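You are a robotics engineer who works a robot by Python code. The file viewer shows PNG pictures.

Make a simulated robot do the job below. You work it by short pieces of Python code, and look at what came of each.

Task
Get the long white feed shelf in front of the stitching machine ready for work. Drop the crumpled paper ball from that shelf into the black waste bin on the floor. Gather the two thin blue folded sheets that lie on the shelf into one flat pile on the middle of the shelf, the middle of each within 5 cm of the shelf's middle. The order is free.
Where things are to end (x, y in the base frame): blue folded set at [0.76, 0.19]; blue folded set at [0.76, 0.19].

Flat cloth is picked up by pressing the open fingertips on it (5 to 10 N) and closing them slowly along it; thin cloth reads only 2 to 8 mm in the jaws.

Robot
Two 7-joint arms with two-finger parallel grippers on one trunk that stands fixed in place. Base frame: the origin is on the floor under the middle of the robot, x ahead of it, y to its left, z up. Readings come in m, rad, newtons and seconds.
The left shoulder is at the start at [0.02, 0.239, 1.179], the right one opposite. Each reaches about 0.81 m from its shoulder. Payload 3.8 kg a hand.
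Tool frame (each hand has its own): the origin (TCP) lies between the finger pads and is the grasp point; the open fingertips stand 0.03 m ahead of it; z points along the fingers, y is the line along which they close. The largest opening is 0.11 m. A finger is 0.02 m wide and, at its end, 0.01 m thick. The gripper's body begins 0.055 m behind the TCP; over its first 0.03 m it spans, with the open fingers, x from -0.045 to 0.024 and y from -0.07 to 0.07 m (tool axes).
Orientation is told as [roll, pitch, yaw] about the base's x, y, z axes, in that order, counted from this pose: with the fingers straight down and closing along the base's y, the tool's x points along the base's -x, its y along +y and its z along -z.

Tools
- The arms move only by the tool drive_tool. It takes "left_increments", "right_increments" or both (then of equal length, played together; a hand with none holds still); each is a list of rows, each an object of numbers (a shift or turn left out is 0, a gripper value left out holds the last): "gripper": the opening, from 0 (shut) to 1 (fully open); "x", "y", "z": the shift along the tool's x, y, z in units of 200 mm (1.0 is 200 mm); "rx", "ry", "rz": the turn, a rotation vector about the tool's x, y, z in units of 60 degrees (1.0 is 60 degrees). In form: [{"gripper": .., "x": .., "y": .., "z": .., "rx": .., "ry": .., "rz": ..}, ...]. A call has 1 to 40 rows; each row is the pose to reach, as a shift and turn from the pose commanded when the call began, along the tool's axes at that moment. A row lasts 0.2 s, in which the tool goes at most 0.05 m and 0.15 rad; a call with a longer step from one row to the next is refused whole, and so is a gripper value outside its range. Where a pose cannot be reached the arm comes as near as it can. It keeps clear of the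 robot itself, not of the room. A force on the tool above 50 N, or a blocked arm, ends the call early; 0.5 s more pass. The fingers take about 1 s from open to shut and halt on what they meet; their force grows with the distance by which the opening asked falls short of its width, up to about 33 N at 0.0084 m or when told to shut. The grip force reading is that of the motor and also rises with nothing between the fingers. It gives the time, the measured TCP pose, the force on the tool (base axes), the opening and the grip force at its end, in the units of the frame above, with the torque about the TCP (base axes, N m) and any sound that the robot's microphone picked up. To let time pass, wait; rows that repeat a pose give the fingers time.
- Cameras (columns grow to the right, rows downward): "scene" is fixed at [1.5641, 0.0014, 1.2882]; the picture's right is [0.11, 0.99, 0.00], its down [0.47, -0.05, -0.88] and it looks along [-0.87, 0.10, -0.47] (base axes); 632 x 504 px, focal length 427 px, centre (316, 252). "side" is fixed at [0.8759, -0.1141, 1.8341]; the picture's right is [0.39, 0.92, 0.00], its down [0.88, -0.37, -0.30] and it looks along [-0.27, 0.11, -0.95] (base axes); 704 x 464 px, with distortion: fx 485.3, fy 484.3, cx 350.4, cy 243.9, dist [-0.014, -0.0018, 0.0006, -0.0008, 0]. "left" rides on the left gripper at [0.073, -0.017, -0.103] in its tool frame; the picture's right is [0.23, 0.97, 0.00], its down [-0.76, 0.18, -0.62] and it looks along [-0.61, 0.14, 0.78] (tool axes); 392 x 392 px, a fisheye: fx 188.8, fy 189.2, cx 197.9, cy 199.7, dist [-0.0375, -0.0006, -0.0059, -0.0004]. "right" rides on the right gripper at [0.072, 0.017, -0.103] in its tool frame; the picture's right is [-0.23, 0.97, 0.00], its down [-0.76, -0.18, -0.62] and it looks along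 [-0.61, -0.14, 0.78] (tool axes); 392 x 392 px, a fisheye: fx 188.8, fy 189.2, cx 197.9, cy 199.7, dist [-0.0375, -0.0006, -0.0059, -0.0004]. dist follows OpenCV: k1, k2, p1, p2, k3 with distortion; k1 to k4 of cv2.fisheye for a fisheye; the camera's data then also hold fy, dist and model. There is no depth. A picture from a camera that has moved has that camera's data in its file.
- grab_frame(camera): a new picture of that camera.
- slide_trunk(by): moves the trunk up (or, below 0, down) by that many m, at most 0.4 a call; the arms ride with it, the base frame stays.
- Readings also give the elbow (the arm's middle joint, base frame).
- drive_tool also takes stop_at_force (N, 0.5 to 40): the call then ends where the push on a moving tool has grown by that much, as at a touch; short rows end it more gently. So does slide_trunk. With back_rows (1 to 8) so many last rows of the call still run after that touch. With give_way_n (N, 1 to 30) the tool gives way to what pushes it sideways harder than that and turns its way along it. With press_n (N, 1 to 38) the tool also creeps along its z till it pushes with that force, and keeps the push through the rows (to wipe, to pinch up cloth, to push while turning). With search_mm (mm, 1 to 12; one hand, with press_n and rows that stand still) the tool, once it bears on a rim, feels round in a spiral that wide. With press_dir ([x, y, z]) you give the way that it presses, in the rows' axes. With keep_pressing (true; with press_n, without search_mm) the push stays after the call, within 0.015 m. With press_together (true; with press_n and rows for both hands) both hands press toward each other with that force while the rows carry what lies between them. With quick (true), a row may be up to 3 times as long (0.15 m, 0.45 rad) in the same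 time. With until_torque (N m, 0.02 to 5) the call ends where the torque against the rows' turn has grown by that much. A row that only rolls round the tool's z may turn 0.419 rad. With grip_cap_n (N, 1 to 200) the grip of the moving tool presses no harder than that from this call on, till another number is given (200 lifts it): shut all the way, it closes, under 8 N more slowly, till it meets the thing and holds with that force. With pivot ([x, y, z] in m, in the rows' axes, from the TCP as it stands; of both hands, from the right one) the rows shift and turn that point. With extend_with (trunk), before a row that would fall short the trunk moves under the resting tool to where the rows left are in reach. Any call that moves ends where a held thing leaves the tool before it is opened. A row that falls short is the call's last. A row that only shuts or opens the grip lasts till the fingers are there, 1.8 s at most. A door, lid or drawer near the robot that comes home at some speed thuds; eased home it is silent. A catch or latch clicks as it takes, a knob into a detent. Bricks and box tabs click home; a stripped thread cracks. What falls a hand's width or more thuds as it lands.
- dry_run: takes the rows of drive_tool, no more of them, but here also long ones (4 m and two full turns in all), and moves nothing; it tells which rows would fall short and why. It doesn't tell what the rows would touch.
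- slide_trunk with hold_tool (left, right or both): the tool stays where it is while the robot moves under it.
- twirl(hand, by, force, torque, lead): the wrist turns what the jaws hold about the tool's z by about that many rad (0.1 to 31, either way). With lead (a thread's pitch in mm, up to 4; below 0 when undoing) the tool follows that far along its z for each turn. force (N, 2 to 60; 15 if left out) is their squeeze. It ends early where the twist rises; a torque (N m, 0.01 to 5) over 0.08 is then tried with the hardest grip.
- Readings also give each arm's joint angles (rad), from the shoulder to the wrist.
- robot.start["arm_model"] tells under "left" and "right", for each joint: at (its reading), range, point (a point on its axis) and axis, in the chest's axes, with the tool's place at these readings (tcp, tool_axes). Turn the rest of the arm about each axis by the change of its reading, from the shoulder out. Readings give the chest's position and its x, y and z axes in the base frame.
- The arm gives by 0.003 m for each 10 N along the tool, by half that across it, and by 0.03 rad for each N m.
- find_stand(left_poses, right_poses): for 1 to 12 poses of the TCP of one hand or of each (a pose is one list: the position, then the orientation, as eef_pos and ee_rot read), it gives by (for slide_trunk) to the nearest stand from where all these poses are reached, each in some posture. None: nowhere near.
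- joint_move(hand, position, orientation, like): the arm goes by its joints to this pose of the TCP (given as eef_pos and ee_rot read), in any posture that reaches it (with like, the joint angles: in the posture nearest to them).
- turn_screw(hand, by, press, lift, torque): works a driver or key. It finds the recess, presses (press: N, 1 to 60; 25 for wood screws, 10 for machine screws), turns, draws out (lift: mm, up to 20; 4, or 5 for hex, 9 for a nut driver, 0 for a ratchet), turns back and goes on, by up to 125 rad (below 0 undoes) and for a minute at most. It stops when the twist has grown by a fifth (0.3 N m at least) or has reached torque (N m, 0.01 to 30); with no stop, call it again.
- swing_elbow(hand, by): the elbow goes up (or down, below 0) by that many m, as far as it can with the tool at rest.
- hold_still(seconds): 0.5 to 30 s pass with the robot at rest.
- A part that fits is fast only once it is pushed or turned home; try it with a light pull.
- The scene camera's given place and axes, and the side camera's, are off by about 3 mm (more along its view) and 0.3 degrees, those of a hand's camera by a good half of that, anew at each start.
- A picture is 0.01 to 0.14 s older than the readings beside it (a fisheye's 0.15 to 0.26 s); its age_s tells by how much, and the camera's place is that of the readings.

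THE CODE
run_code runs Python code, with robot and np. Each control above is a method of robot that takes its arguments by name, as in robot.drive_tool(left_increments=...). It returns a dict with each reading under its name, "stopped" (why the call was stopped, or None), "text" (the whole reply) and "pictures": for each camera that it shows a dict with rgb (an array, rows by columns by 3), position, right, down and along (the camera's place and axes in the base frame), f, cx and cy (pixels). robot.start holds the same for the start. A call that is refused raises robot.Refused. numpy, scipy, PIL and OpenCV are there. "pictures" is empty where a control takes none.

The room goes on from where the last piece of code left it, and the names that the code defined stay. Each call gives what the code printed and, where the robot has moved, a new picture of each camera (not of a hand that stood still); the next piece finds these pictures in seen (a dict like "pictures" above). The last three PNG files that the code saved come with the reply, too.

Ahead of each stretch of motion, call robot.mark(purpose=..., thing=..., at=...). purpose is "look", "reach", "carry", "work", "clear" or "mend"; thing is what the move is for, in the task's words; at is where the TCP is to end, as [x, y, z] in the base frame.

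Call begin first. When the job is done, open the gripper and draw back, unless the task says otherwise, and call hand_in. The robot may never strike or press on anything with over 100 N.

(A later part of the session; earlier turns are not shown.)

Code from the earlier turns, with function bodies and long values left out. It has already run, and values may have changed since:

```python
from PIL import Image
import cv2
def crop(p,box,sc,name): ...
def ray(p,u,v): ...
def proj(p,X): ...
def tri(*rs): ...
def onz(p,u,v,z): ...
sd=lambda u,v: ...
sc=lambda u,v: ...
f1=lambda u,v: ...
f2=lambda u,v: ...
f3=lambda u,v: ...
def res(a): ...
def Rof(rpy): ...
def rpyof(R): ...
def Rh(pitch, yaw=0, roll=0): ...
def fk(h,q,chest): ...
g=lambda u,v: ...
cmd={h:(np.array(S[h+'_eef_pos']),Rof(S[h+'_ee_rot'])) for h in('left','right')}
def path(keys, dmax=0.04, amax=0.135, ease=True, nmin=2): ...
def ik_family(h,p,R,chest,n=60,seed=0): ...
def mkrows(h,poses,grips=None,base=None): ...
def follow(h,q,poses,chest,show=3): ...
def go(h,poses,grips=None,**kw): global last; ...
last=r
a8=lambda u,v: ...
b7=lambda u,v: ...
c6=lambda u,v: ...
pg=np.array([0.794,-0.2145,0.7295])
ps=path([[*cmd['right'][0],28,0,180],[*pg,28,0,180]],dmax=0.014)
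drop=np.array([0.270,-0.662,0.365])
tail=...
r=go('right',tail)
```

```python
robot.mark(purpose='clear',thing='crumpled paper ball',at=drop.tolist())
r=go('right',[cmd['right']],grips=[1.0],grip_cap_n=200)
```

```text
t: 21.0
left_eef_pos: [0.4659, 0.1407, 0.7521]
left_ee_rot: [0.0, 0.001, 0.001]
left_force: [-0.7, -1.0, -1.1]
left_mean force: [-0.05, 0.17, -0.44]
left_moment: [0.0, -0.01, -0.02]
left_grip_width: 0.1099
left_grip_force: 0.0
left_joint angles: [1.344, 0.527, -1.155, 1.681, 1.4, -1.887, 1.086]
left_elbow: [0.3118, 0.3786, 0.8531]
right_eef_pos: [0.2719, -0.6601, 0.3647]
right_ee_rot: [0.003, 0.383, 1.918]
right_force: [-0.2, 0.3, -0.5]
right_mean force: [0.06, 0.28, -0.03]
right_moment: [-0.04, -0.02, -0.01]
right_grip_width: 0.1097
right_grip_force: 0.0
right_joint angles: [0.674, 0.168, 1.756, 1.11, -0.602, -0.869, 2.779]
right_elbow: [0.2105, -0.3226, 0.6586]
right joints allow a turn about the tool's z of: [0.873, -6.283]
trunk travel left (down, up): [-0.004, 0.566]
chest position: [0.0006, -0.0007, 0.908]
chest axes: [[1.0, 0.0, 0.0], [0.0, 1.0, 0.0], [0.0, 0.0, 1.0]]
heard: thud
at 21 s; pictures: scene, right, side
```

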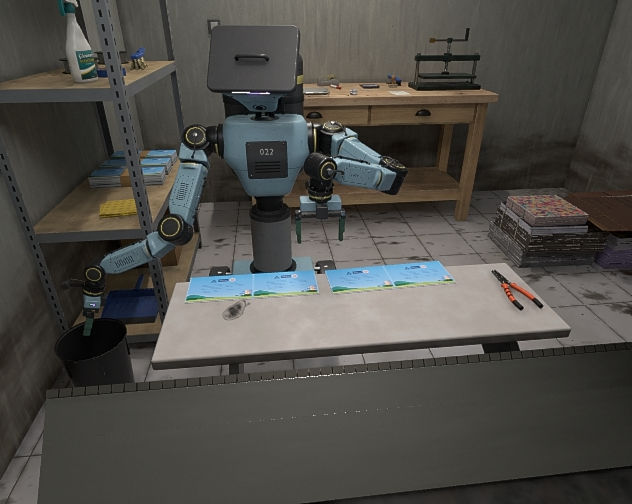

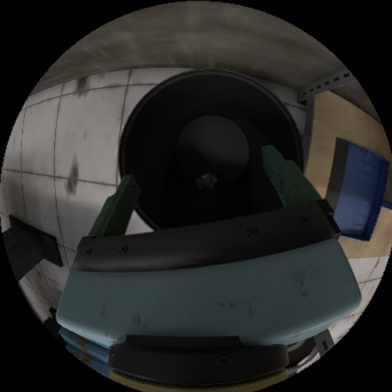

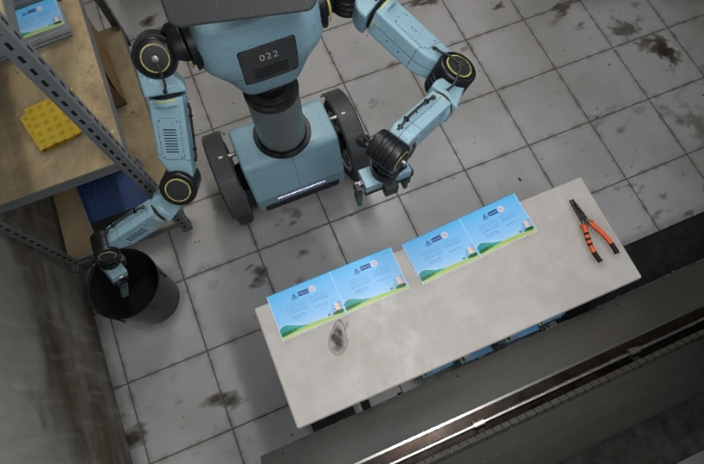

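```python
from scipy.ndimage import map_coordinates
def ortho(p,z,x0=0.56,x1=0.92,y0=-0.27,y1=0.66,res=0.001):
    xs=np.arange(x0,x1,res);ys=np.arange(y0,y1,res);X,Y=np.meshgrid(xs,ys,indexing='ij')
    uv=proj(p,np.c_[X.ravel(),Y.ravel(),np.full(X.size,z)]).astype(np.float32)
    return cv2.remap(p['rgb'].astype(np.uint8),uv[:,0].reshape(X.shape),uv[:,1].reshape(X.shape),cv2.INTER_CUBIC)
def sheets(p,z=0.7095):
    im=ortho(p,z).astype(int);m=((im[...,2]-im[...,0]>25)|(im[...,1]-im[...,2]>25)|(im[...,1]-im[...,0]>25))&(im.max(2)>120)
    m=cv2.morphologyEx(m.astype(np.uint8),cv2.MORPH_CLOSE,np.ones((7,7),np.uint8))
    for c in cv2.findContours(m,cv2.RETR_EXTERNAL,cv2.CHAIN_APPROX_NONE)[0]:
        if cv2.contourArea(c)>8000:
            (u,v),(w,h),a=cv2.minAreaRect(c);print('  centre %.4f %.4f size %.0f %.0f ang %.2f'%(0.56+v/1000,-0.27+u/1000,w,h,a))
P3=dict(seen)
for c in('side','scene'): print(c);sheets(P3[c])
Image.fromarray(np.vstack([ortho(P3['side'],.7095),ortho(P3['scene'],.7095)])).resize((1395,1080)).save('a.png')
cB=np.array([0.651,0.294]);cT=np.array([0.753,0.191]);zs=0.7065
tip=np.array([0.01,0,0.03])
def tcpB(c,yaw,z):
    R=Rh(52,yaw);return np.array([c[0]-0.012*np.cos(np.radians(yaw)),c[1]-0.012*np.sin(np.radians(yaw)),z])-R@tip
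b0=tcpB(cB,2.8,zs+0.014);b1=tcpB(cB,2.8,zs);b2=tcpB(cT,0,zs)
pl=path([[*cmd['left'][0],90,0,0],[0.57,0.245,0.785,64,2,0],[*b0,52,2.8,0]],dmax=0.028)
print(b0,b2,len(pl),robot.dry_run(left_increments=mkrows('left',pl+[(b1,Rh(52,2.8)),(b2,Rh(52))]))['text'])
qB=follow('left',last['left_joint angles'],pl+[(b1,Rh(52,2.8)),(b2,Rh(52))],np.array(last['chest position']))
for roll in (90,-90):
    t2=path([[*b2,52,0,0],[0.68,0.17,0.80,48,0,roll*.1],[0.55,0.03,0.79,18,0,roll*.7],[0.53,-0.052,0.71,0,0,roll]],dmax=0.08,amax=0.3)
    t2+=[(np.array([0.58,-0.052,0.705]),Rh(0,0,roll)),(np.array([0.6,0.05,0.76]),Rh(0,0,roll)),(np.array([0.66,0.19,0.79]),Rh(10,0,roll)),(np.array([0.68,0.19,0.75]),Rh(25,0,roll)),(np.array([0.685,0.19,0.74]),Rh(50,0,roll))]
    print(roll,robot.dry_run(left_increments=mkrows('left',pl+[(b1,Rh(52,2.8)),(b2,Rh(52))]+t2))['text'])
    follow('left',qB,t2,np.array(last['chest position']),show=1)
```

```text
side
  centre 0.6490 -0.0530 size 112 322 ang 90.00
  centre 0.6458 0.2961 size 113 322 ang 87.27
scene
  centre 0.6453 0.2937 size 116 322 ang 87.14
  centre 0.6336 -0.0548 size 148 320 ang 89.60
[0.628 0.293 0.75 ] [0.73  0.191 0.736] 10 every row is in reach
0 [0.474 0.148 0.757] [ 1.352  0.55  -1.15   1.686  1.379 -1.873  1.064] elb [0.305 0.384 0.857] err 0.000 post 0.694
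3 [0.526 0.203 0.782] [ 1.384  0.665 -1.131  1.677  1.224 -1.747  0.923] elb [0.288 0.416 0.87 ] err 0.000 post 0.694
6 [0.584 0.257 0.782] [ 1.355  0.75  -1.128  1.609  1.049 -1.517  0.793] elb [0.272 0.438 0.866] err 0.000 post 0.694
9 [0.628 0.293 0.75 ] [ 1.275  0.774 -1.14   1.504  0.908 -1.266  0.734] elb [0.263 0.444 0.847] err 0.000 post 0.694
11 [0.73  0.191 0.736] [ 1.392  0.273 -1.181  0.791  0.893 -1.095  0.522] elb [0.335 0.299 0.863] err 0.000 post 0.694
90 every row is in reach
0 [0.711 0.184 0.768] [ 1.409  0.354 -1.19   1.     0.875 -1.187  0.577] elb [0.33  0.324 0.869] err 0.000 post 0.694
1 [0.661 0.158 0.8  ] [ 1.418  0.476 -1.236  1.39   0.795 -1.292  0.638] elb [0.318 0.361 0.872] err 0.000 post 0.694
2 [0.618 0.122 0.798] [ 1.411  0.519 -1.33   1.661  0.63  -1.332  0.65 ] elb [0.312 0.373 0.868] err 0.000 post 0.694
3 [0.584 0.086 0.796] [ 1.426  0.495 -1.444  1.821  0.446 -1.394  0.623] elb [0.316 0.365 0.869] err 0.000 post 0.650
4 [0.559 0.049 0.792] [ 1.452  0.418 -1.574  1.893  0.266 -1.477  0.566] elb [0.325 0.342 0.871] err 0.000 post 0.598
5 [0.543 0.01  0.781] [ 1.47   0.296 -1.722  1.872  0.091 -1.559  0.493] elb [0.335 0.304 0.872] err 0.000 post 0.552
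6 [ 0.532 -0.031  0.737] [ 1.428  0.125 -1.908  1.729 -0.1   -1.631  0.446] elb [0.339 0.251 0.852] err 0.000 post 0.510
7 [ 0.53  -0.052  0.71 ] [ 1.388  0.023 -2.     1.6   -0.177 -1.655  0.422] elb [0.336 0.219 0.837] err 0.000 post 0.491
8 [ 0.58  -0.052  0.705] [ 1.384  0.    -1.995  1.405 -0.171 -1.484  0.445] elb [0.335 0.211 0.836] err 0.000 post 0.521
9 [0.6  0.05 0.76] [ 1.538  0.311 -1.994  1.686 -0.158 -1.416  0.432] elb [0.335 0.311 0.885] err 0.000 post 0.615
10 [0.66 0.19 0.79] [ 1.697  0.63  -2.015  1.659  0.031 -0.97   0.337] elb [0.296 0.406 0.93 ] err 0.000 post 0.694
11 [0.68 0.19 0.75] [ 1.735  0.545 -2.074  1.492  0.416 -0.794  0.145] elb [0.308 0.383 0.941] err 0.000 post 0.694
12 [0.685 0.19  0.74 ] [ 1.825  0.41  -2.134  1.203  1.363 -0.758 -0.565] elb [0.32  0.344 0.97 ] err 0.000 post 0.694
-90 every row is in reach
0 [0.711 0.184 0.768] [ 1.402  0.351 -1.174  1.     0.864 -1.192  0.675] elb [0.33  0.323 0.867] err 0.000 post 0.694
1 [0.661 0.158 0.8  ] [ 1.364  0.457 -1.145  1.39   0.743 -1.33   1.088] elb [0.318 0.356 0.858] err 0.000 post 0.694
2 [0.618 0.122 0.798] [ 1.265  0.473 -1.125  1.661  0.531 -1.412  1.514] elb [0.31  0.361 0.83 ] err 0.000 post 0.694
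3 [0.584 0.086 0.796] [ 1.166  0.425 -1.119  1.821  0.293 -1.489  1.858] elb [0.306 0.347 0.8  ] err 0.000 post 0.649
4 [0.559 0.049 0.792] [ 1.067  0.338 -1.134  1.893  0.032 -1.536  2.142] elb [0.301 0.32  0.768] err 0.000 post 0.598
5 [0.543 0.01  0.781] [ 0.963  0.234 -1.174  1.872 -0.253 -1.515  2.409] elb [0.29  0.286 0.735] err 0.000 post 0.552
6 [ 0.532 -0.031  0.737] [ 0.829  0.131 -1.253  1.728 -0.592 -1.407  2.756] elb [0.265 0.252 0.696] err 0.000 post 0.510
7 [ 0.53  -0.052  0.71 ] [ 0.774  0.071 -1.293  1.6   -0.764 -1.345  2.973] elb [0.253 0.233 0.682] err 0.000 post 0.491
8 [ 0.58  -0.052  0.705] [ 0.791  0.016 -1.2    1.405 -0.781 -1.182  3.002] elb [0.258 0.216 0.689] err 0.000 post 0.521
9 [0.6  0.05 0.76] [ 0.831  0.289 -1.085  1.685 -0.58  -1.141  2.866] elb [0.264 0.305 0.705] err 0.000 post 0.614
10 [0.66 0.19 0.79] [ 0.964  0.577 -0.962  1.659 -0.074 -0.956  2.683] elb [0.263 0.394 0.76 ] err 0.000 post 0.694
11 [0.68 0.19 0.75] [ 1.055  0.527 -1.009  1.492  0.239 -1.009  2.524] elb [0.282 0.379 0.778] err 0.000 post 0.694
12 [0.685 0.19  0.74 ] [ 1.237  0.412 -1.015  1.203  0.704 -1.263  2.229] elb [0.314 0.344 0.823] err 0.000 post 0.694
at 21 s; pictures: scene, side, a.png
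```

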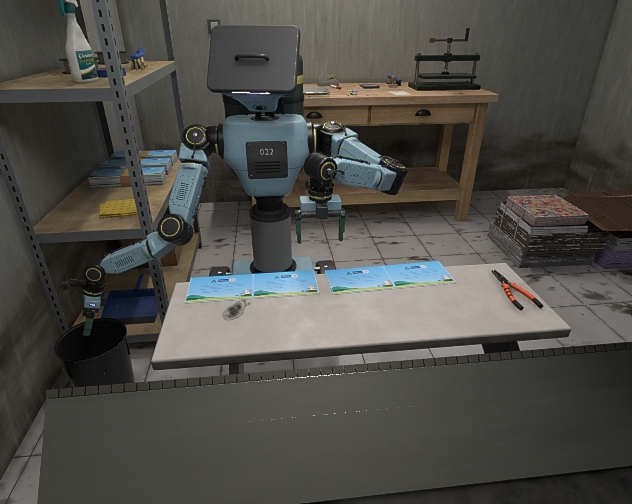

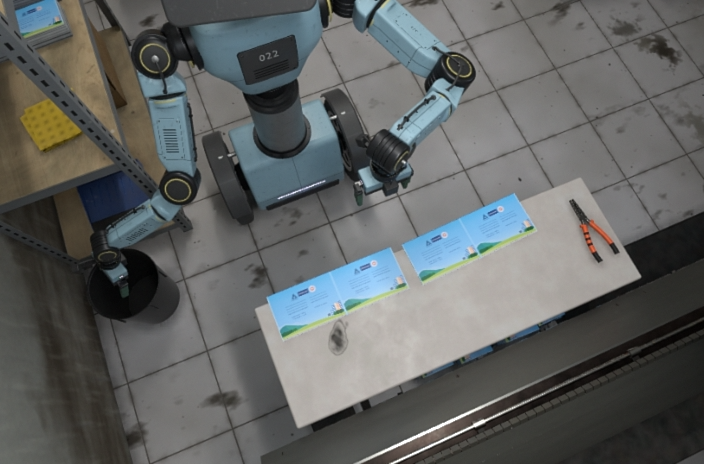

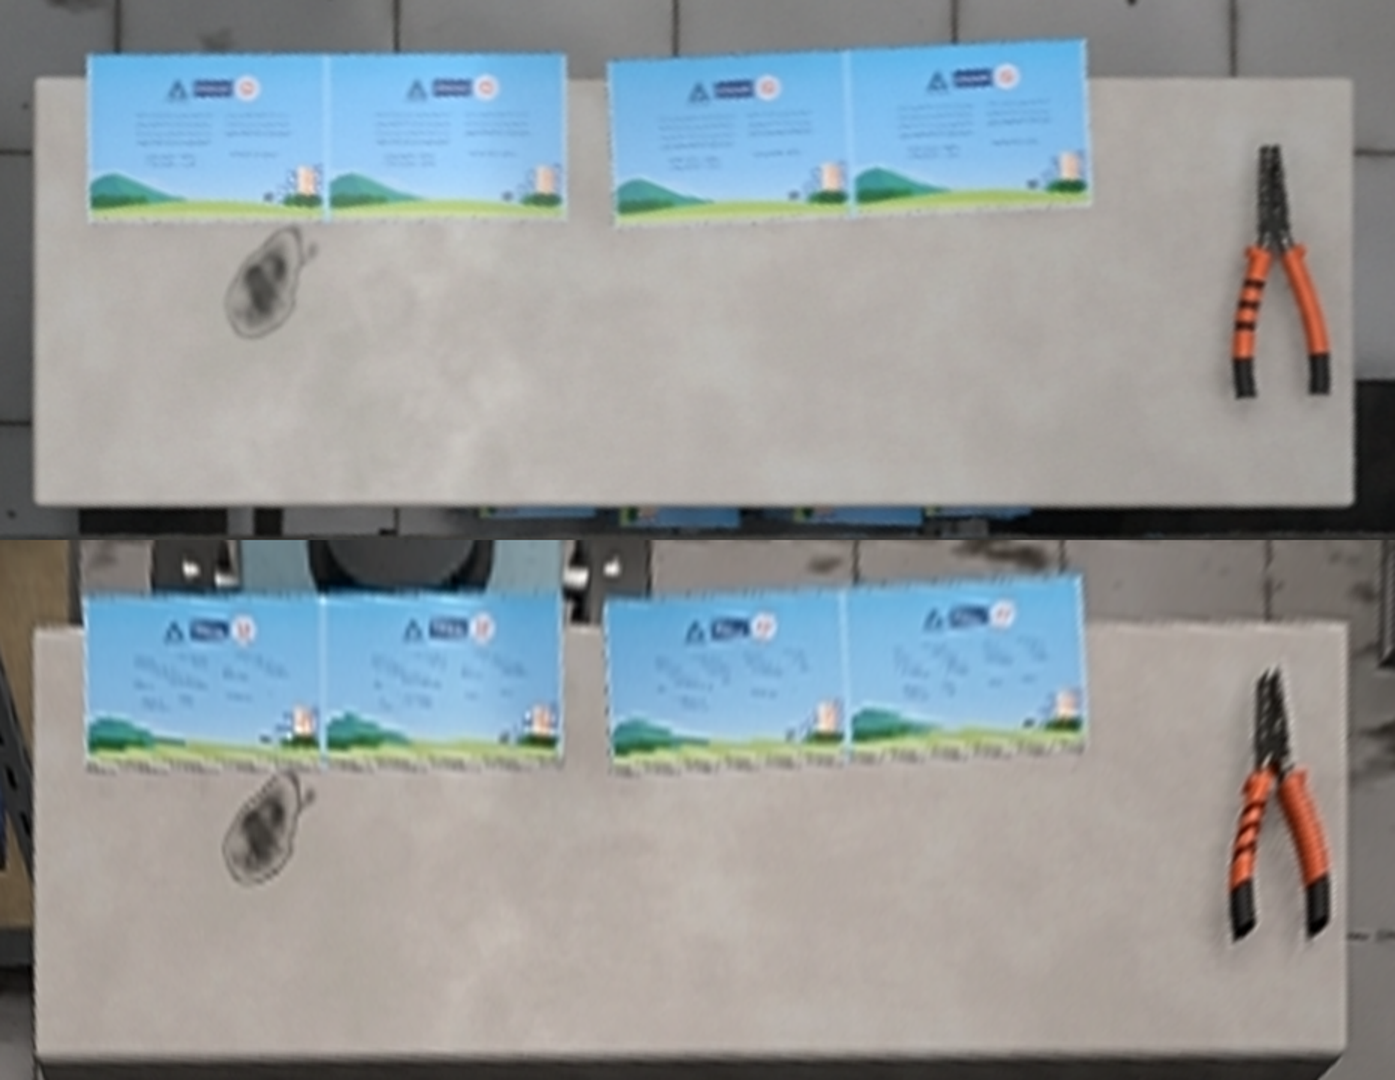

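```python
park=np.array([0.43,-0.60,0.56])
pr=path([[*drop,68,-70,180],[*park,55,-52,180]],dmax=0.04)
cB=np.array([0.648,0.295]);cT=np.array([0.769,0.191]);PB=51
def tcpB(c,yaw,z):
    R=Rh(PB,yaw);return np.array([c[0]-0.016*np.cos(np.radians(yaw)),c[1]-0.016*np.sin(np.radians(yaw)),z])-R@tip
b0=tcpB(cB,2.8,zs+0.012);b1=tcpB(cB,2.8,zs);bm=tcpB([0.769,0.282],0,zs);b2=tcpB(cT,0,zs)
pl=path([[*cmd['left'][0],90,0,0],[0.57,0.248,0.785,63,2,0],[*b0,PB,2.8,0]],dmax=0.028)
t1=robot.dry_run(right_increments=mkrows('right',pr))['text']
t2=robot.dry_run(left_increments=mkrows('left',pl+[(b1,Rh(PB,2.8)),(bm,Rh(PB)),(b2,Rh(PB))]))['text']
print(t1,t2)
def brief(r,h): print('t',r['t'],'stopped',r['stopped'],{k:v for k,v in r.items() if k.startswith(h) or k in('heard','chest position')})
def go(h,poses,grips=None,**kw):
    global last
    r=robot.drive_tool(**{h+'_increments':mkrows(h,poses,grips)},**kw);last=r
    cmd[h]=poses[-1] if not r['stopped'] and 'press_n' not in kw else (np.array(r[h+'_eef_pos']),Rof(r[h+'_ee_rot']))
    o='right' if h=='left' else 'left'
    print('\n'.join(l for l in r['text'].split('\n') if not l.startswith((o,'chest axes','trunk'))));print();return r
if t1==t2=='every row is in reach':
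    robot.mark(purpose='clear',thing='black waste bin',at=park.tolist())
    go('right',pr)
    robot.mark(purpose='reach',thing='left blue folded sheet',at=b1.tolist())
    go('left',pl)
    go('left',[(b0-[0,0,0.003*k],Rh(PB,2.8)) for k in range(1,9)],stop_at_force=2.5)
```

```text
every row is in reach every row is in reach
t: 23.5
right_eef_pos: [0.4296, -0.5979, 0.5603]
right_ee_rot: [0.001, 0.612, 2.238]
right_force: [0.1, -0.5, 0.4]
right_moment: [-0.02, 0.0, 0.03]
right_grip_width: 0.1097
right_grip_force: 0.0
right_joint angles: [0.965, -0.136, 1.45, 1.58, -0.656, -1.066, 2.569]
right_elbow: [0.2874, -0.2237, 0.7271]
right joints allow a turn about the tool's z of: [1.745, -6.283]
chest position: [0.0002, 0.0002, 0.9059]

t: 26.0
left_eef_pos: [0.6199, 0.2955, 0.7489]
left_ee_rot: [-0.004, -0.68, 0.051]
left_force: [-0.3, -0.6, 0.1]
left_moment: [0.02, -0.02, 0.01]
left_grip_width: 0.1099
left_grip_force: 0.0
left_joint angles: [1.34, 0.822, -1.255, 1.553, 0.939, -1.213, 0.798]
left_elbow: [0.2546, 0.4601, 0.8595]
left joints allow a turn about the tool's z of: [4.014, -3.491]
chest position: [0.0004, -0.0003, 0.9056]

t: 28.1
left_eef_pos: [0.6217, 0.2932, 0.7317]
left_ee_rot: [-0.002, -0.68, 0.051]
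left_force: [-0.2, 0.7, 0.7]
left_moment: [-0.01, -0.05, 0.02]
left_grip_width: 0.1099
left_grip_force: 0.1
left_joint angles: [1.307, 0.819, -1.26, 1.55, 0.913, -1.187, 0.812]
left_elbow: [0.2554, 0.4533, 0.8505]
left joints allow a turn about the tool's z of: [4.014, -3.491]
chest position: [0.0004, -0.0003, 0.9056]
stopped in row 8 (left hand): the force on the tool changed by as much as was asked; the commanded pose now lies on the row's line, as far along as the tool got
at 28 s; pictures: scene, right, left, side
```

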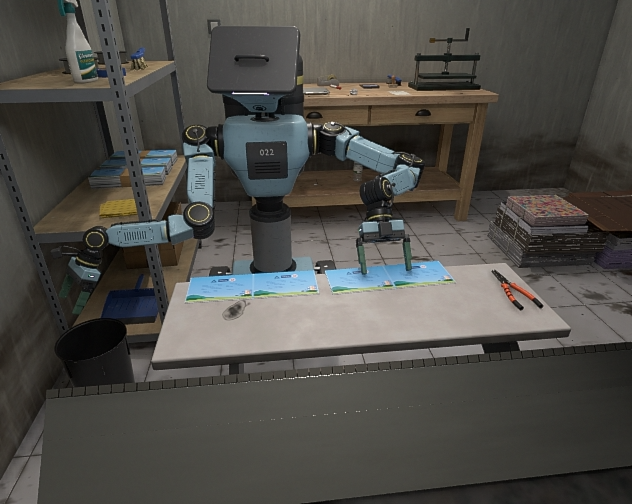

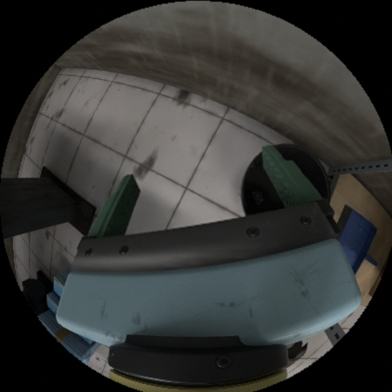

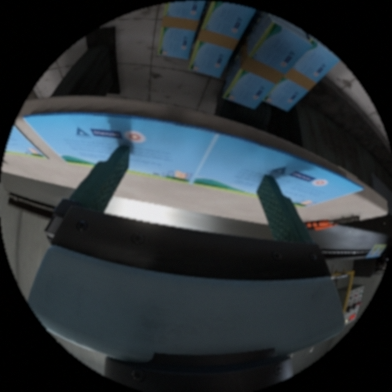

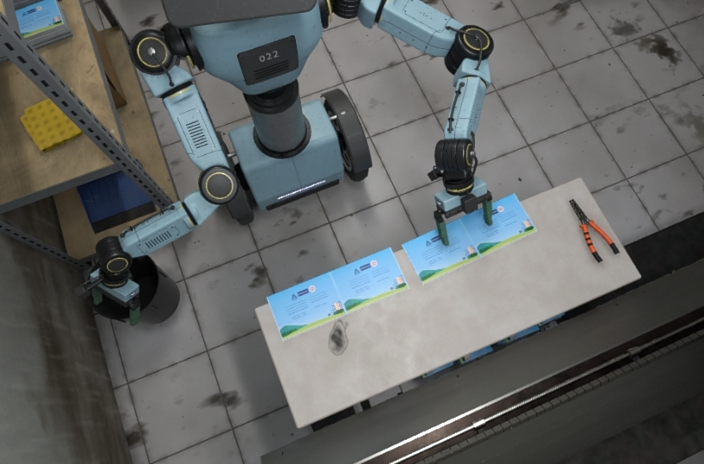

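```python
P4=dict(seen)
zs=0.702
cmd['left']=(np.array([b0[0],b0[1],0.7317]),Rh(PB,2.8))
bm=tcpB([0.769,0.282],0,zs);b2=tcpB(cT,0,zs)
robot.mark(purpose='work',thing='left blue folded sheet',at=b2.tolist())
ps=path([[*cmd['left'][0],PB,2.8,0],[*bm,PB,0,0]],dmax=0.008)
ps=[cmd['left']]*2+ps
r=go('left',ps,press_n=4,press_dir=(cmd['left'][1].T@[0,0,-1.]).tolist())
print(bm)
```

```text
t: 32.2
left_eef_pos: [0.7408, 0.2809, 0.7315]
left_ee_rot: [0.0, -0.686, 0.005]
left_force: [-2.2, 0.0, 4.3]
left_moment: [0.02, 0.02, 0.02]
left_grip_width: 0.1099
left_grip_force: 0.0
left_joint angles: [1.407, 0.386, -1.208, 0.703, 1.033, -0.99, 0.335]
left_elbow: [0.3287, 0.3375, 0.8688]
left joints allow a turn about the tool's z of: [3.316, -2.793]
chest position: [0.0, -0.0005, 0.9056]

[0.742 0.282 0.732]
at 32 s; pictures: scene, left, side
```

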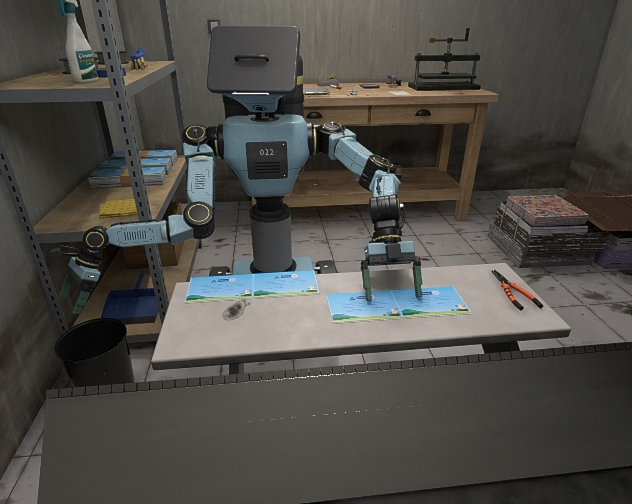

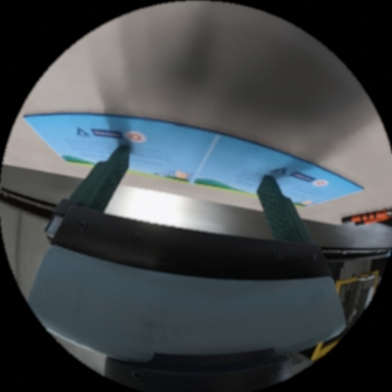

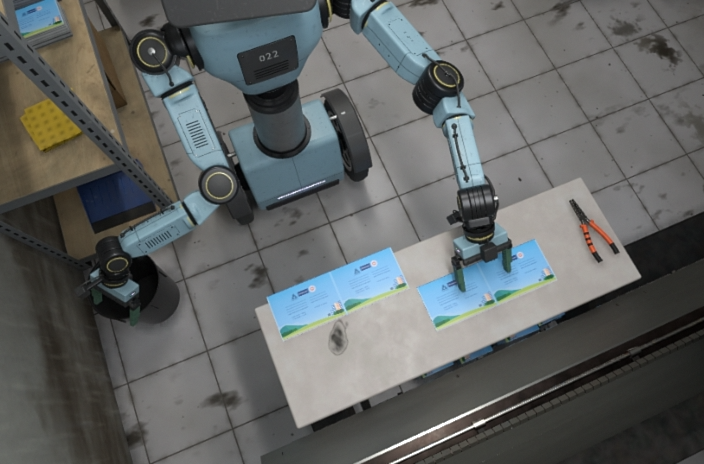

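```python
sheets(seen['side'],0.706)
Image.fromarray(np.vstack([ortho(seen['side'],.706),ortho(seen['scene'],.7095)])).resize((1395,1080)).save('a.png')
```

```text
centre 0.7650 0.2835 size 112 321 ang 90.00
  centre 0.6478 -0.0523 size 113 323 ang 89.72
at 32 s; pictures: a.png
```

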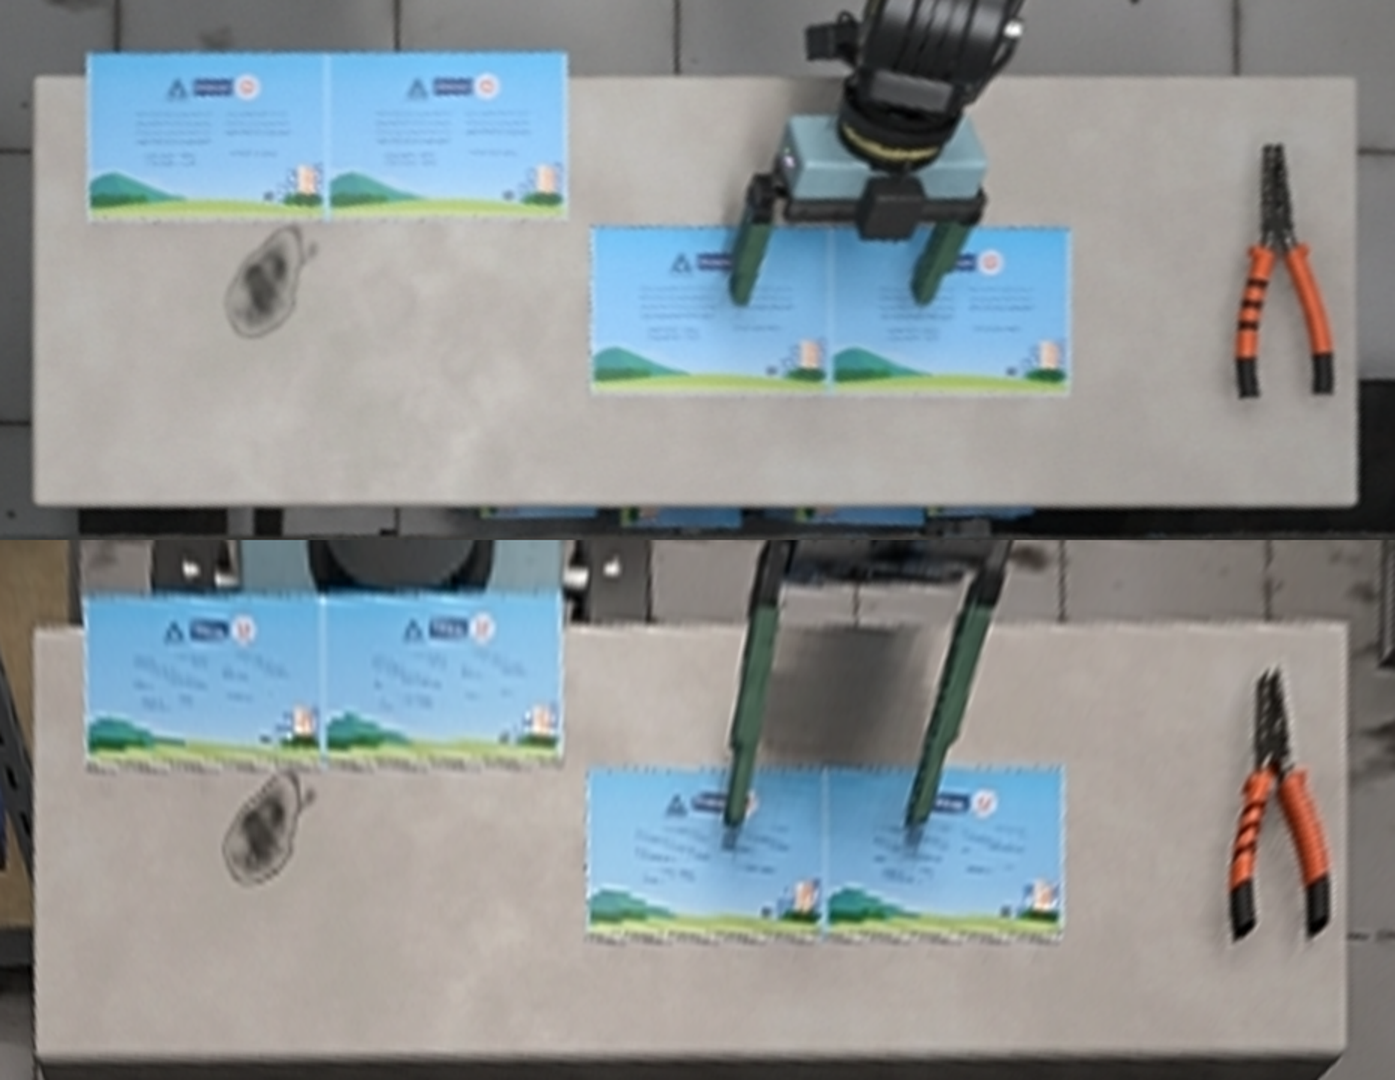

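```python
P5=dict(seen)
cmd['left']=(bm.copy(),Rh(PB))
b2=bm+[0.002,-0.091,0]
robot.mark(purpose='work',thing='left blue folded sheet',at=b2.tolist())
ps=[cmd['left']]+path([[*bm,PB,0,0],[*b2,PB,0,0]],dmax=0.009)
r=go('left',ps,press_n=4,press_dir=(cmd['left'][1].T@[0,0,-1.]).tolist())
cmd['left']=(b2.copy(),Rh(PB));print(b2)
sheets(robot.grab_frame(camera='side')['pictures']['side'],0.706)
```

```text
t: 35.3
left_eef_pos: [0.7437, 0.1901, 0.7322]
left_ee_rot: [-0.001, -0.688, 0.003]
left_force: [0.0, 1.1, 4.0]
left_moment: [0.07, -0.06, 0.03]
left_grip_width: 0.1099
left_grip_force: 0.1
left_joint angles: [1.419, 0.218, -1.225, 0.661, 0.93, -1.016, 0.487]
left_elbow: [0.3393, 0.2804, 0.8674]
left joints allow a turn about the tool's z of: [3.491, -2.618]
chest position: [0.0002, -0.0003, 0.9056]

[0.744 0.191 0.732]
  centre 0.7685 0.1935 size 321 111 ang -0.00
  centre 0.6479 -0.0523 size 112 323 ang 89.76
at 35 s; pictures: scene, left, side
```

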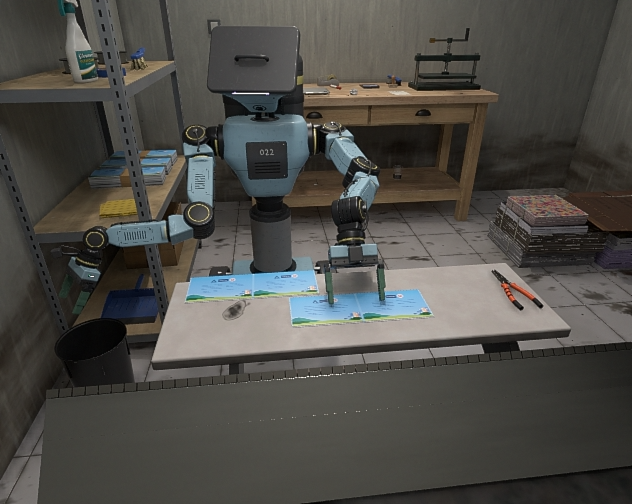

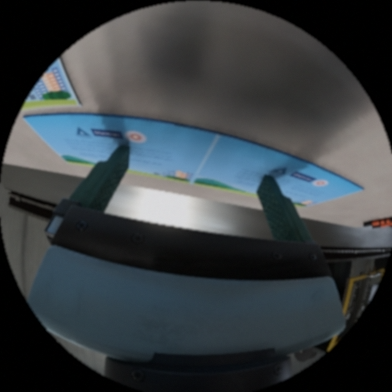

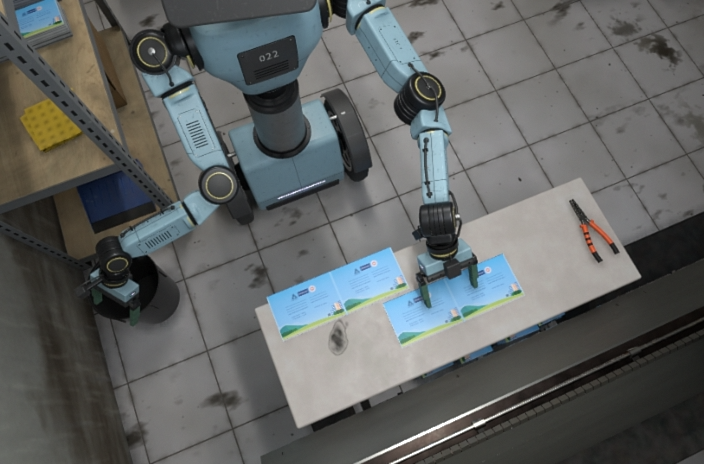

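```python
P6=dict(seen)
def box(xs,ys,zs_): return np.array([[x,y,z] for x in np.linspace(*xs,3) for y in np.linspace(*ys,5) for z in np.linspace(*zs_,5)])
def handpts(w):
    return np.vstack([box((-.01,.01),(w/2,w/2+.01),(0,.03)),box((-.01,.01),(-w/2-.01,-w/2),(0,.03)),box((-.01,.01),(-w/2-.016,w/2+.016),(-.055,0)),box((-.045,.024),(-.07,.07),(-.11,-.055)),box((.05,.10),(-.045,.01),(-.135,-.09)),box((-.05,.05),(-.05,.05),(-.24,-.11))])
def clear(ps,gs):
    out=[]
    for (p,R),g in zip(ps,gs):
        X=p+handpts(g*.11)@R.T
        out.append(np.hypot(np.maximum(0.594-X[:,0],0),np.maximum(X[:,2]-0.703,0)).min())
    return np.array(out)
preA=np.array([0.545,-0.053,0.701])
pa=path([[*b2,PB,0,0],[0.741,0.191,0.757,PB,0,1],[0.67,0.14,0.80,40,0,25],[0.555,0.01,0.775,13,0,70],[*preA,0,0,90]],dmax=0.03,amax=0.12)
ga=list(np.interp(np.arange(len(pa)),[1,len(pa)-3],[1,0.27]))
print(len(pa),clear(pa,ga));print([p for p,R in pa[:3]])
print(robot.dry_run(left_increments=mkrows('left',pa+[(preA+[0.035,0,0],Rh(0,0,90))]))['text'])
follow('left',last['left_joint angles'],pa,np.array(last['chest position']));print(Rh(0,0,90))
```

```text
18 [0.013 0.036 0.046 0.051 0.054 0.052 0.05  0.047 0.044 0.042 0.039 0.038 0.038 0.036 0.029 0.02  0.019 0.019]
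[array([0.743, 0.191, 0.746]), array([0.733, 0.187, 0.771]), array([0.715, 0.175, 0.785])]
every row is in reach
0 [0.743 0.191 0.746] [ 1.441  0.224 -1.218  0.669  0.946 -1.047  0.466] elb [0.339 0.283 0.874] err 0.000 post 0.695
3 [0.697 0.162 0.794] [ 1.46   0.407 -1.289  1.183  0.834 -1.172  0.537] elb [0.327 0.34  0.88 ] err 0.000 post 0.695
6 [0.647 0.12  0.799] [ 1.461  0.478 -1.397  1.538  0.628 -1.229  0.572] elb [0.319 0.361 0.878] err 0.000 post 0.695
9 [0.595 0.072 0.792] [ 1.468  0.453 -1.537  1.774  0.372 -1.348  0.585] elb [0.322 0.353 0.875] err 0.000 post 0.641
12 [0.559 0.022 0.779] [ 1.48   0.327 -1.706  1.839  0.134 -1.492  0.534] elb [0.333 0.314 0.873] err 0.000 post 0.572
15 [ 0.547 -0.029  0.736] [ 1.444  0.126 -1.909  1.686 -0.081 -1.581  0.466] elb [0.34  0.251 0.855] err 0.000 post 0.520
17 [ 0.545 -0.053  0.701] [ 1.386  0.008 -2.014  1.529 -0.17  -1.601  0.445] elb [0.335 0.214 0.834] err 0.000 post 0.499
[[-0.  0.  1.]
 [ 1.  0.  0.]
 [-0.  1. -0.]]
at 35 s; pictures: scene, side
```

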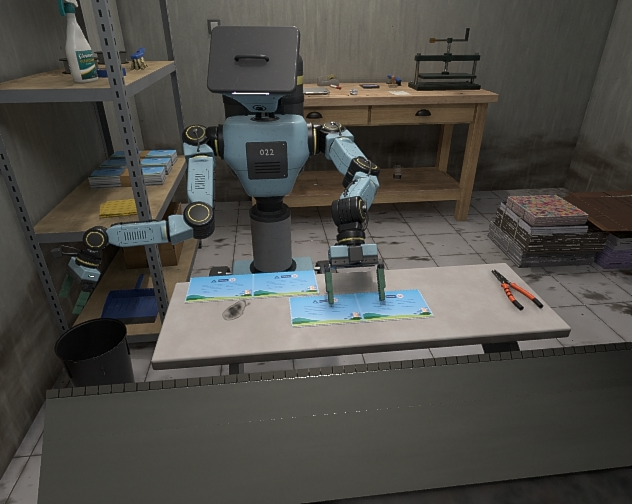

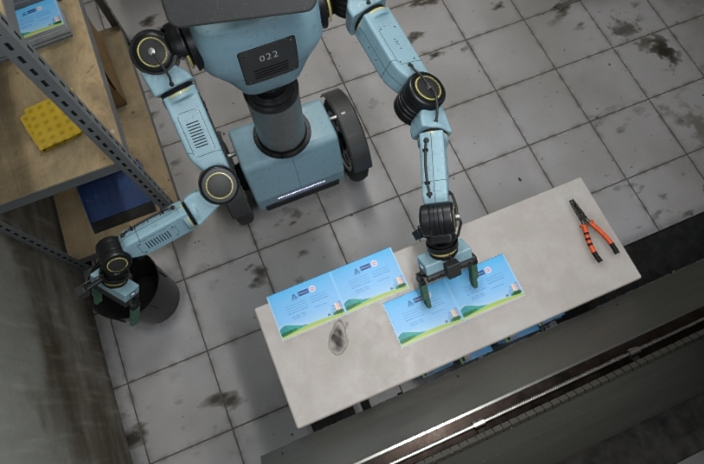

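```python
robot.mark(purpose='reach',thing='right blue folded sheet',at=[0.579,-0.053,0.701])
r=go('left',pa,grips=ga)
```

```text
t: 39.2
left_eef_pos: [0.5438, -0.0533, 0.6985]
left_ee_rot: [1.57, 0.002, -1.571]
left_force: [-0.1, 0.6, 0.6]
left_moment: [0.03, 0.01, -0.01]
left_grip_width: 0.0302
left_grip_force: 0.0
left_joint angles: [1.375, 0.005, -2.011, 1.522, -0.18, -1.6, 0.44]
left_elbow: [0.3334, 0.2126, 0.8304]
left joints allow a turn about the tool's z of: [4.014, -3.491]
chest position: [0.0004, -0.0002, 0.9053]
at 39 s; pictures: scene, left, side
```

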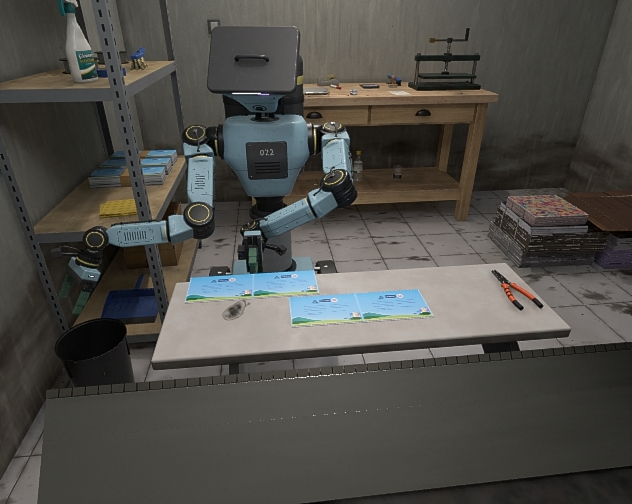

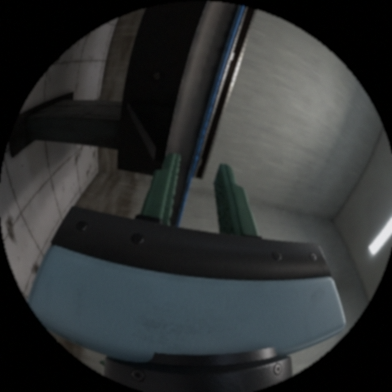

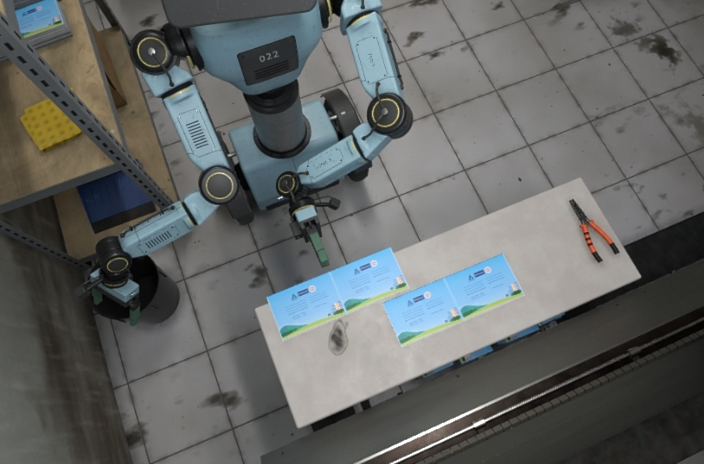

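```python
P7=dict(seen)
def overlay(p,box_,s,pts,name,gain=1):
    im=Image.fromarray(np.clip(p['rgb']*float(gain),0,255).astype(np.uint8)).crop(box_)
    im=np.array(im.resize((im.width*s,im.height*s),Image.BICUBIC))
    for X,col in pts:
        for u,v in (proj(p,X)-box_[:2]+.5)*s: cv2.circle(im,(int(u),int(v)),2,col,-1)
    Image.fromarray(im).save(name)
p=np.array(last['left_eef_pos']);R=Rof(last['left_ee_rot'])
ys=np.linspace(-.2,.1,31)
ln=lambda x,z:np.c_[np.full(31,x),ys,np.full(31,z)]
tips=np.array([p+R@[a,b,.03] for a in(-.01,.01) for b in(-.015,.015)])
overlay(P7['left'],(130,60,270,230),7,[(ln(.595,.7025),(255,0,0)),(ln(.595,.6995),(255,255,0)),(tips,(255,0,255))],'a.png',1.8)
tips=np.array([p+R@[a,b,.03] for a in(-.01,.01) for b in(.025,)])
overlay(P7['side'],(285,225,375,305),12,[(ln(.595,.7025),(255,0,0)),(ln(.611,.70),(255,255,0)),(tips,(255,0,255))],'b.png')
o=ortho(P7['side'],0.702).astype(float)
xs=np.arange(0.56,0.92,.001)
def prof(y0,y1): return o[:,int((y0+.27)*1000):int((y1+.27)*1000)].mean(1)
for nm,(y0,y1),chn in (('A',(-0.19,-0.09),2),('A2',(-0.01,0.09),2),('shelf',(0.13,0.3),0)):
    pr_=prof(y0,y1)[:,chn];d=np.diff(pr_);i=np.argmax(d[:80]);w=d[i-3:i+4];print(nm,(w*(xs[i-3:i+4]+.0005)).sum()/w.sum())
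sheets(P7['side'],0.702)
print(P7['left']['position'])
```

```text
A 0.5937342026444592
A2 0.5936064397424102
shelf 0.6101929455734643
  centre 0.7671 0.1943 size 323 112 ang 0.30
  centre 0.6470 -0.0519 size 113 324 ang 89.80
[0.441 0.019 0.683]
at 39 s; pictures: a.png, b.png
```

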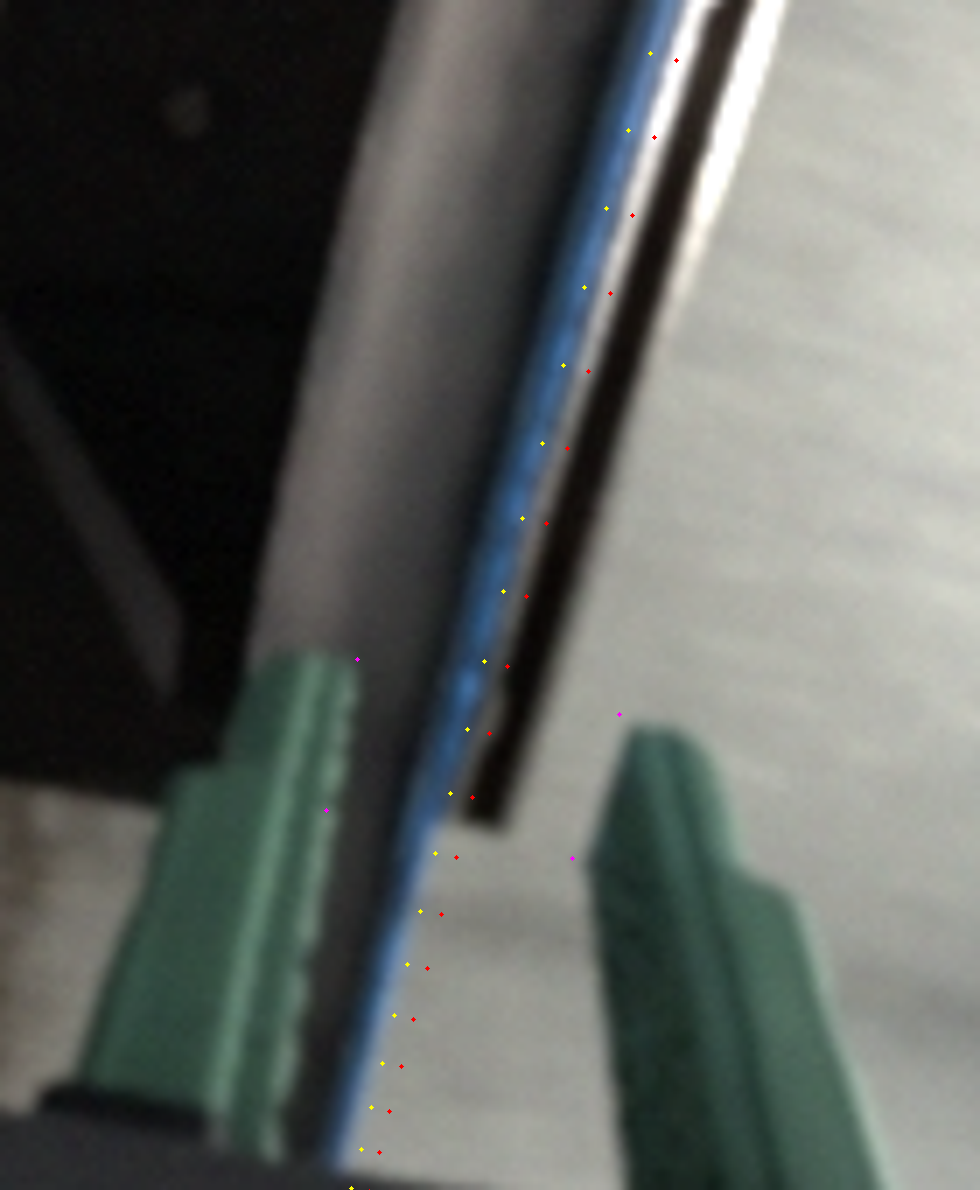

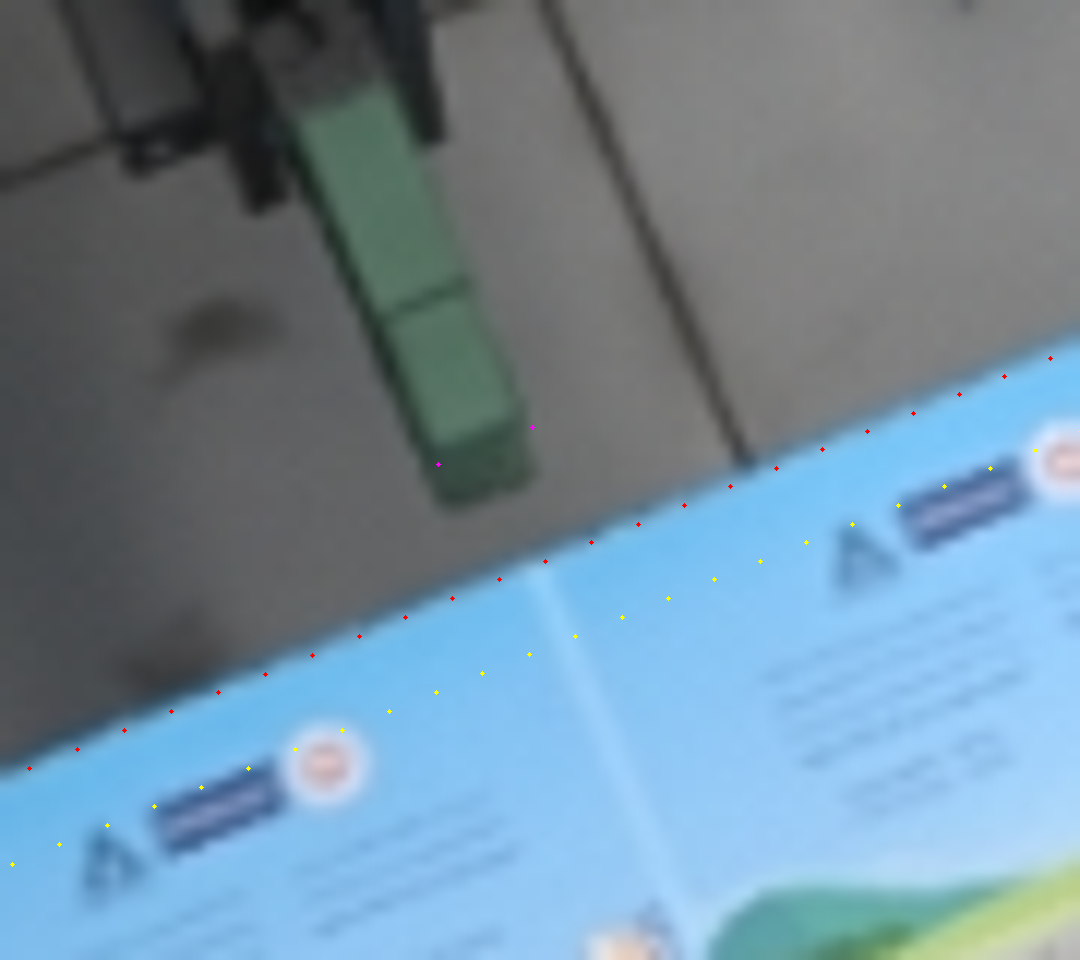

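```python
RA=Rh(0,0,90)
cmd['left']=(np.array([0.5442,-0.053,0.699]),RA)
gA=np.array([0.579,-0.053,0.700])
r=go('left',path([[*cmd['left'][0],0,0,90],[*gA,0,0,90]],dmax=0.005,ease=False),stop_at_force=3.5)
if not r['stopped']:
    r=go('left',[cmd['left']]*2,grips=[0,0])
crop(robot.grab_frame(camera='left')['pictures']['left'],(130,70,270,240),6,'a.png')
```

```text
t: 41.0
left_eef_pos: [0.5782, -0.0545, 0.6993]
left_ee_rot: [1.569, 0.0, -1.571]
left_force: [-0.8, 0.5, -0.5]
left_moment: [0.01, 0.02, 0.02]
left_grip_width: 0.0302
left_grip_force: 0.1
left_joint angles: [1.384, -0.014, -2.007, 1.389, -0.162, -1.484, 0.457]
left_elbow: [0.3335, 0.2072, 0.8308]
left joints allow a turn about the tool's z of: [3.84, -3.491]
chest position: [0.0004, -0.0003, 0.9056]

t: 42.0
left_eef_pos: [0.5797, -0.0546, 0.7014]
left_ee_rot: [1.575, 0.002, -1.571]
left_force: [-0.8, 0.2, 4.3]
left_mean force: [-0.49, 0.16, 2.04]
left_moment: [0.04, -0.16, -0.02]
left_grip_width: 0.0009
left_grip_force: 33.0
left_joint angles: [1.384, -0.014, -2.007, 1.389, -0.166, -1.485, 0.457]
left_elbow: [0.3335, 0.2072, 0.8308]
left joints allow a turn about the tool's z of: [3.84, -3.491]
chest position: [0.0001, -0.0003, 0.9057]
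at 42 s; pictures: scene, left, side, a.png
```

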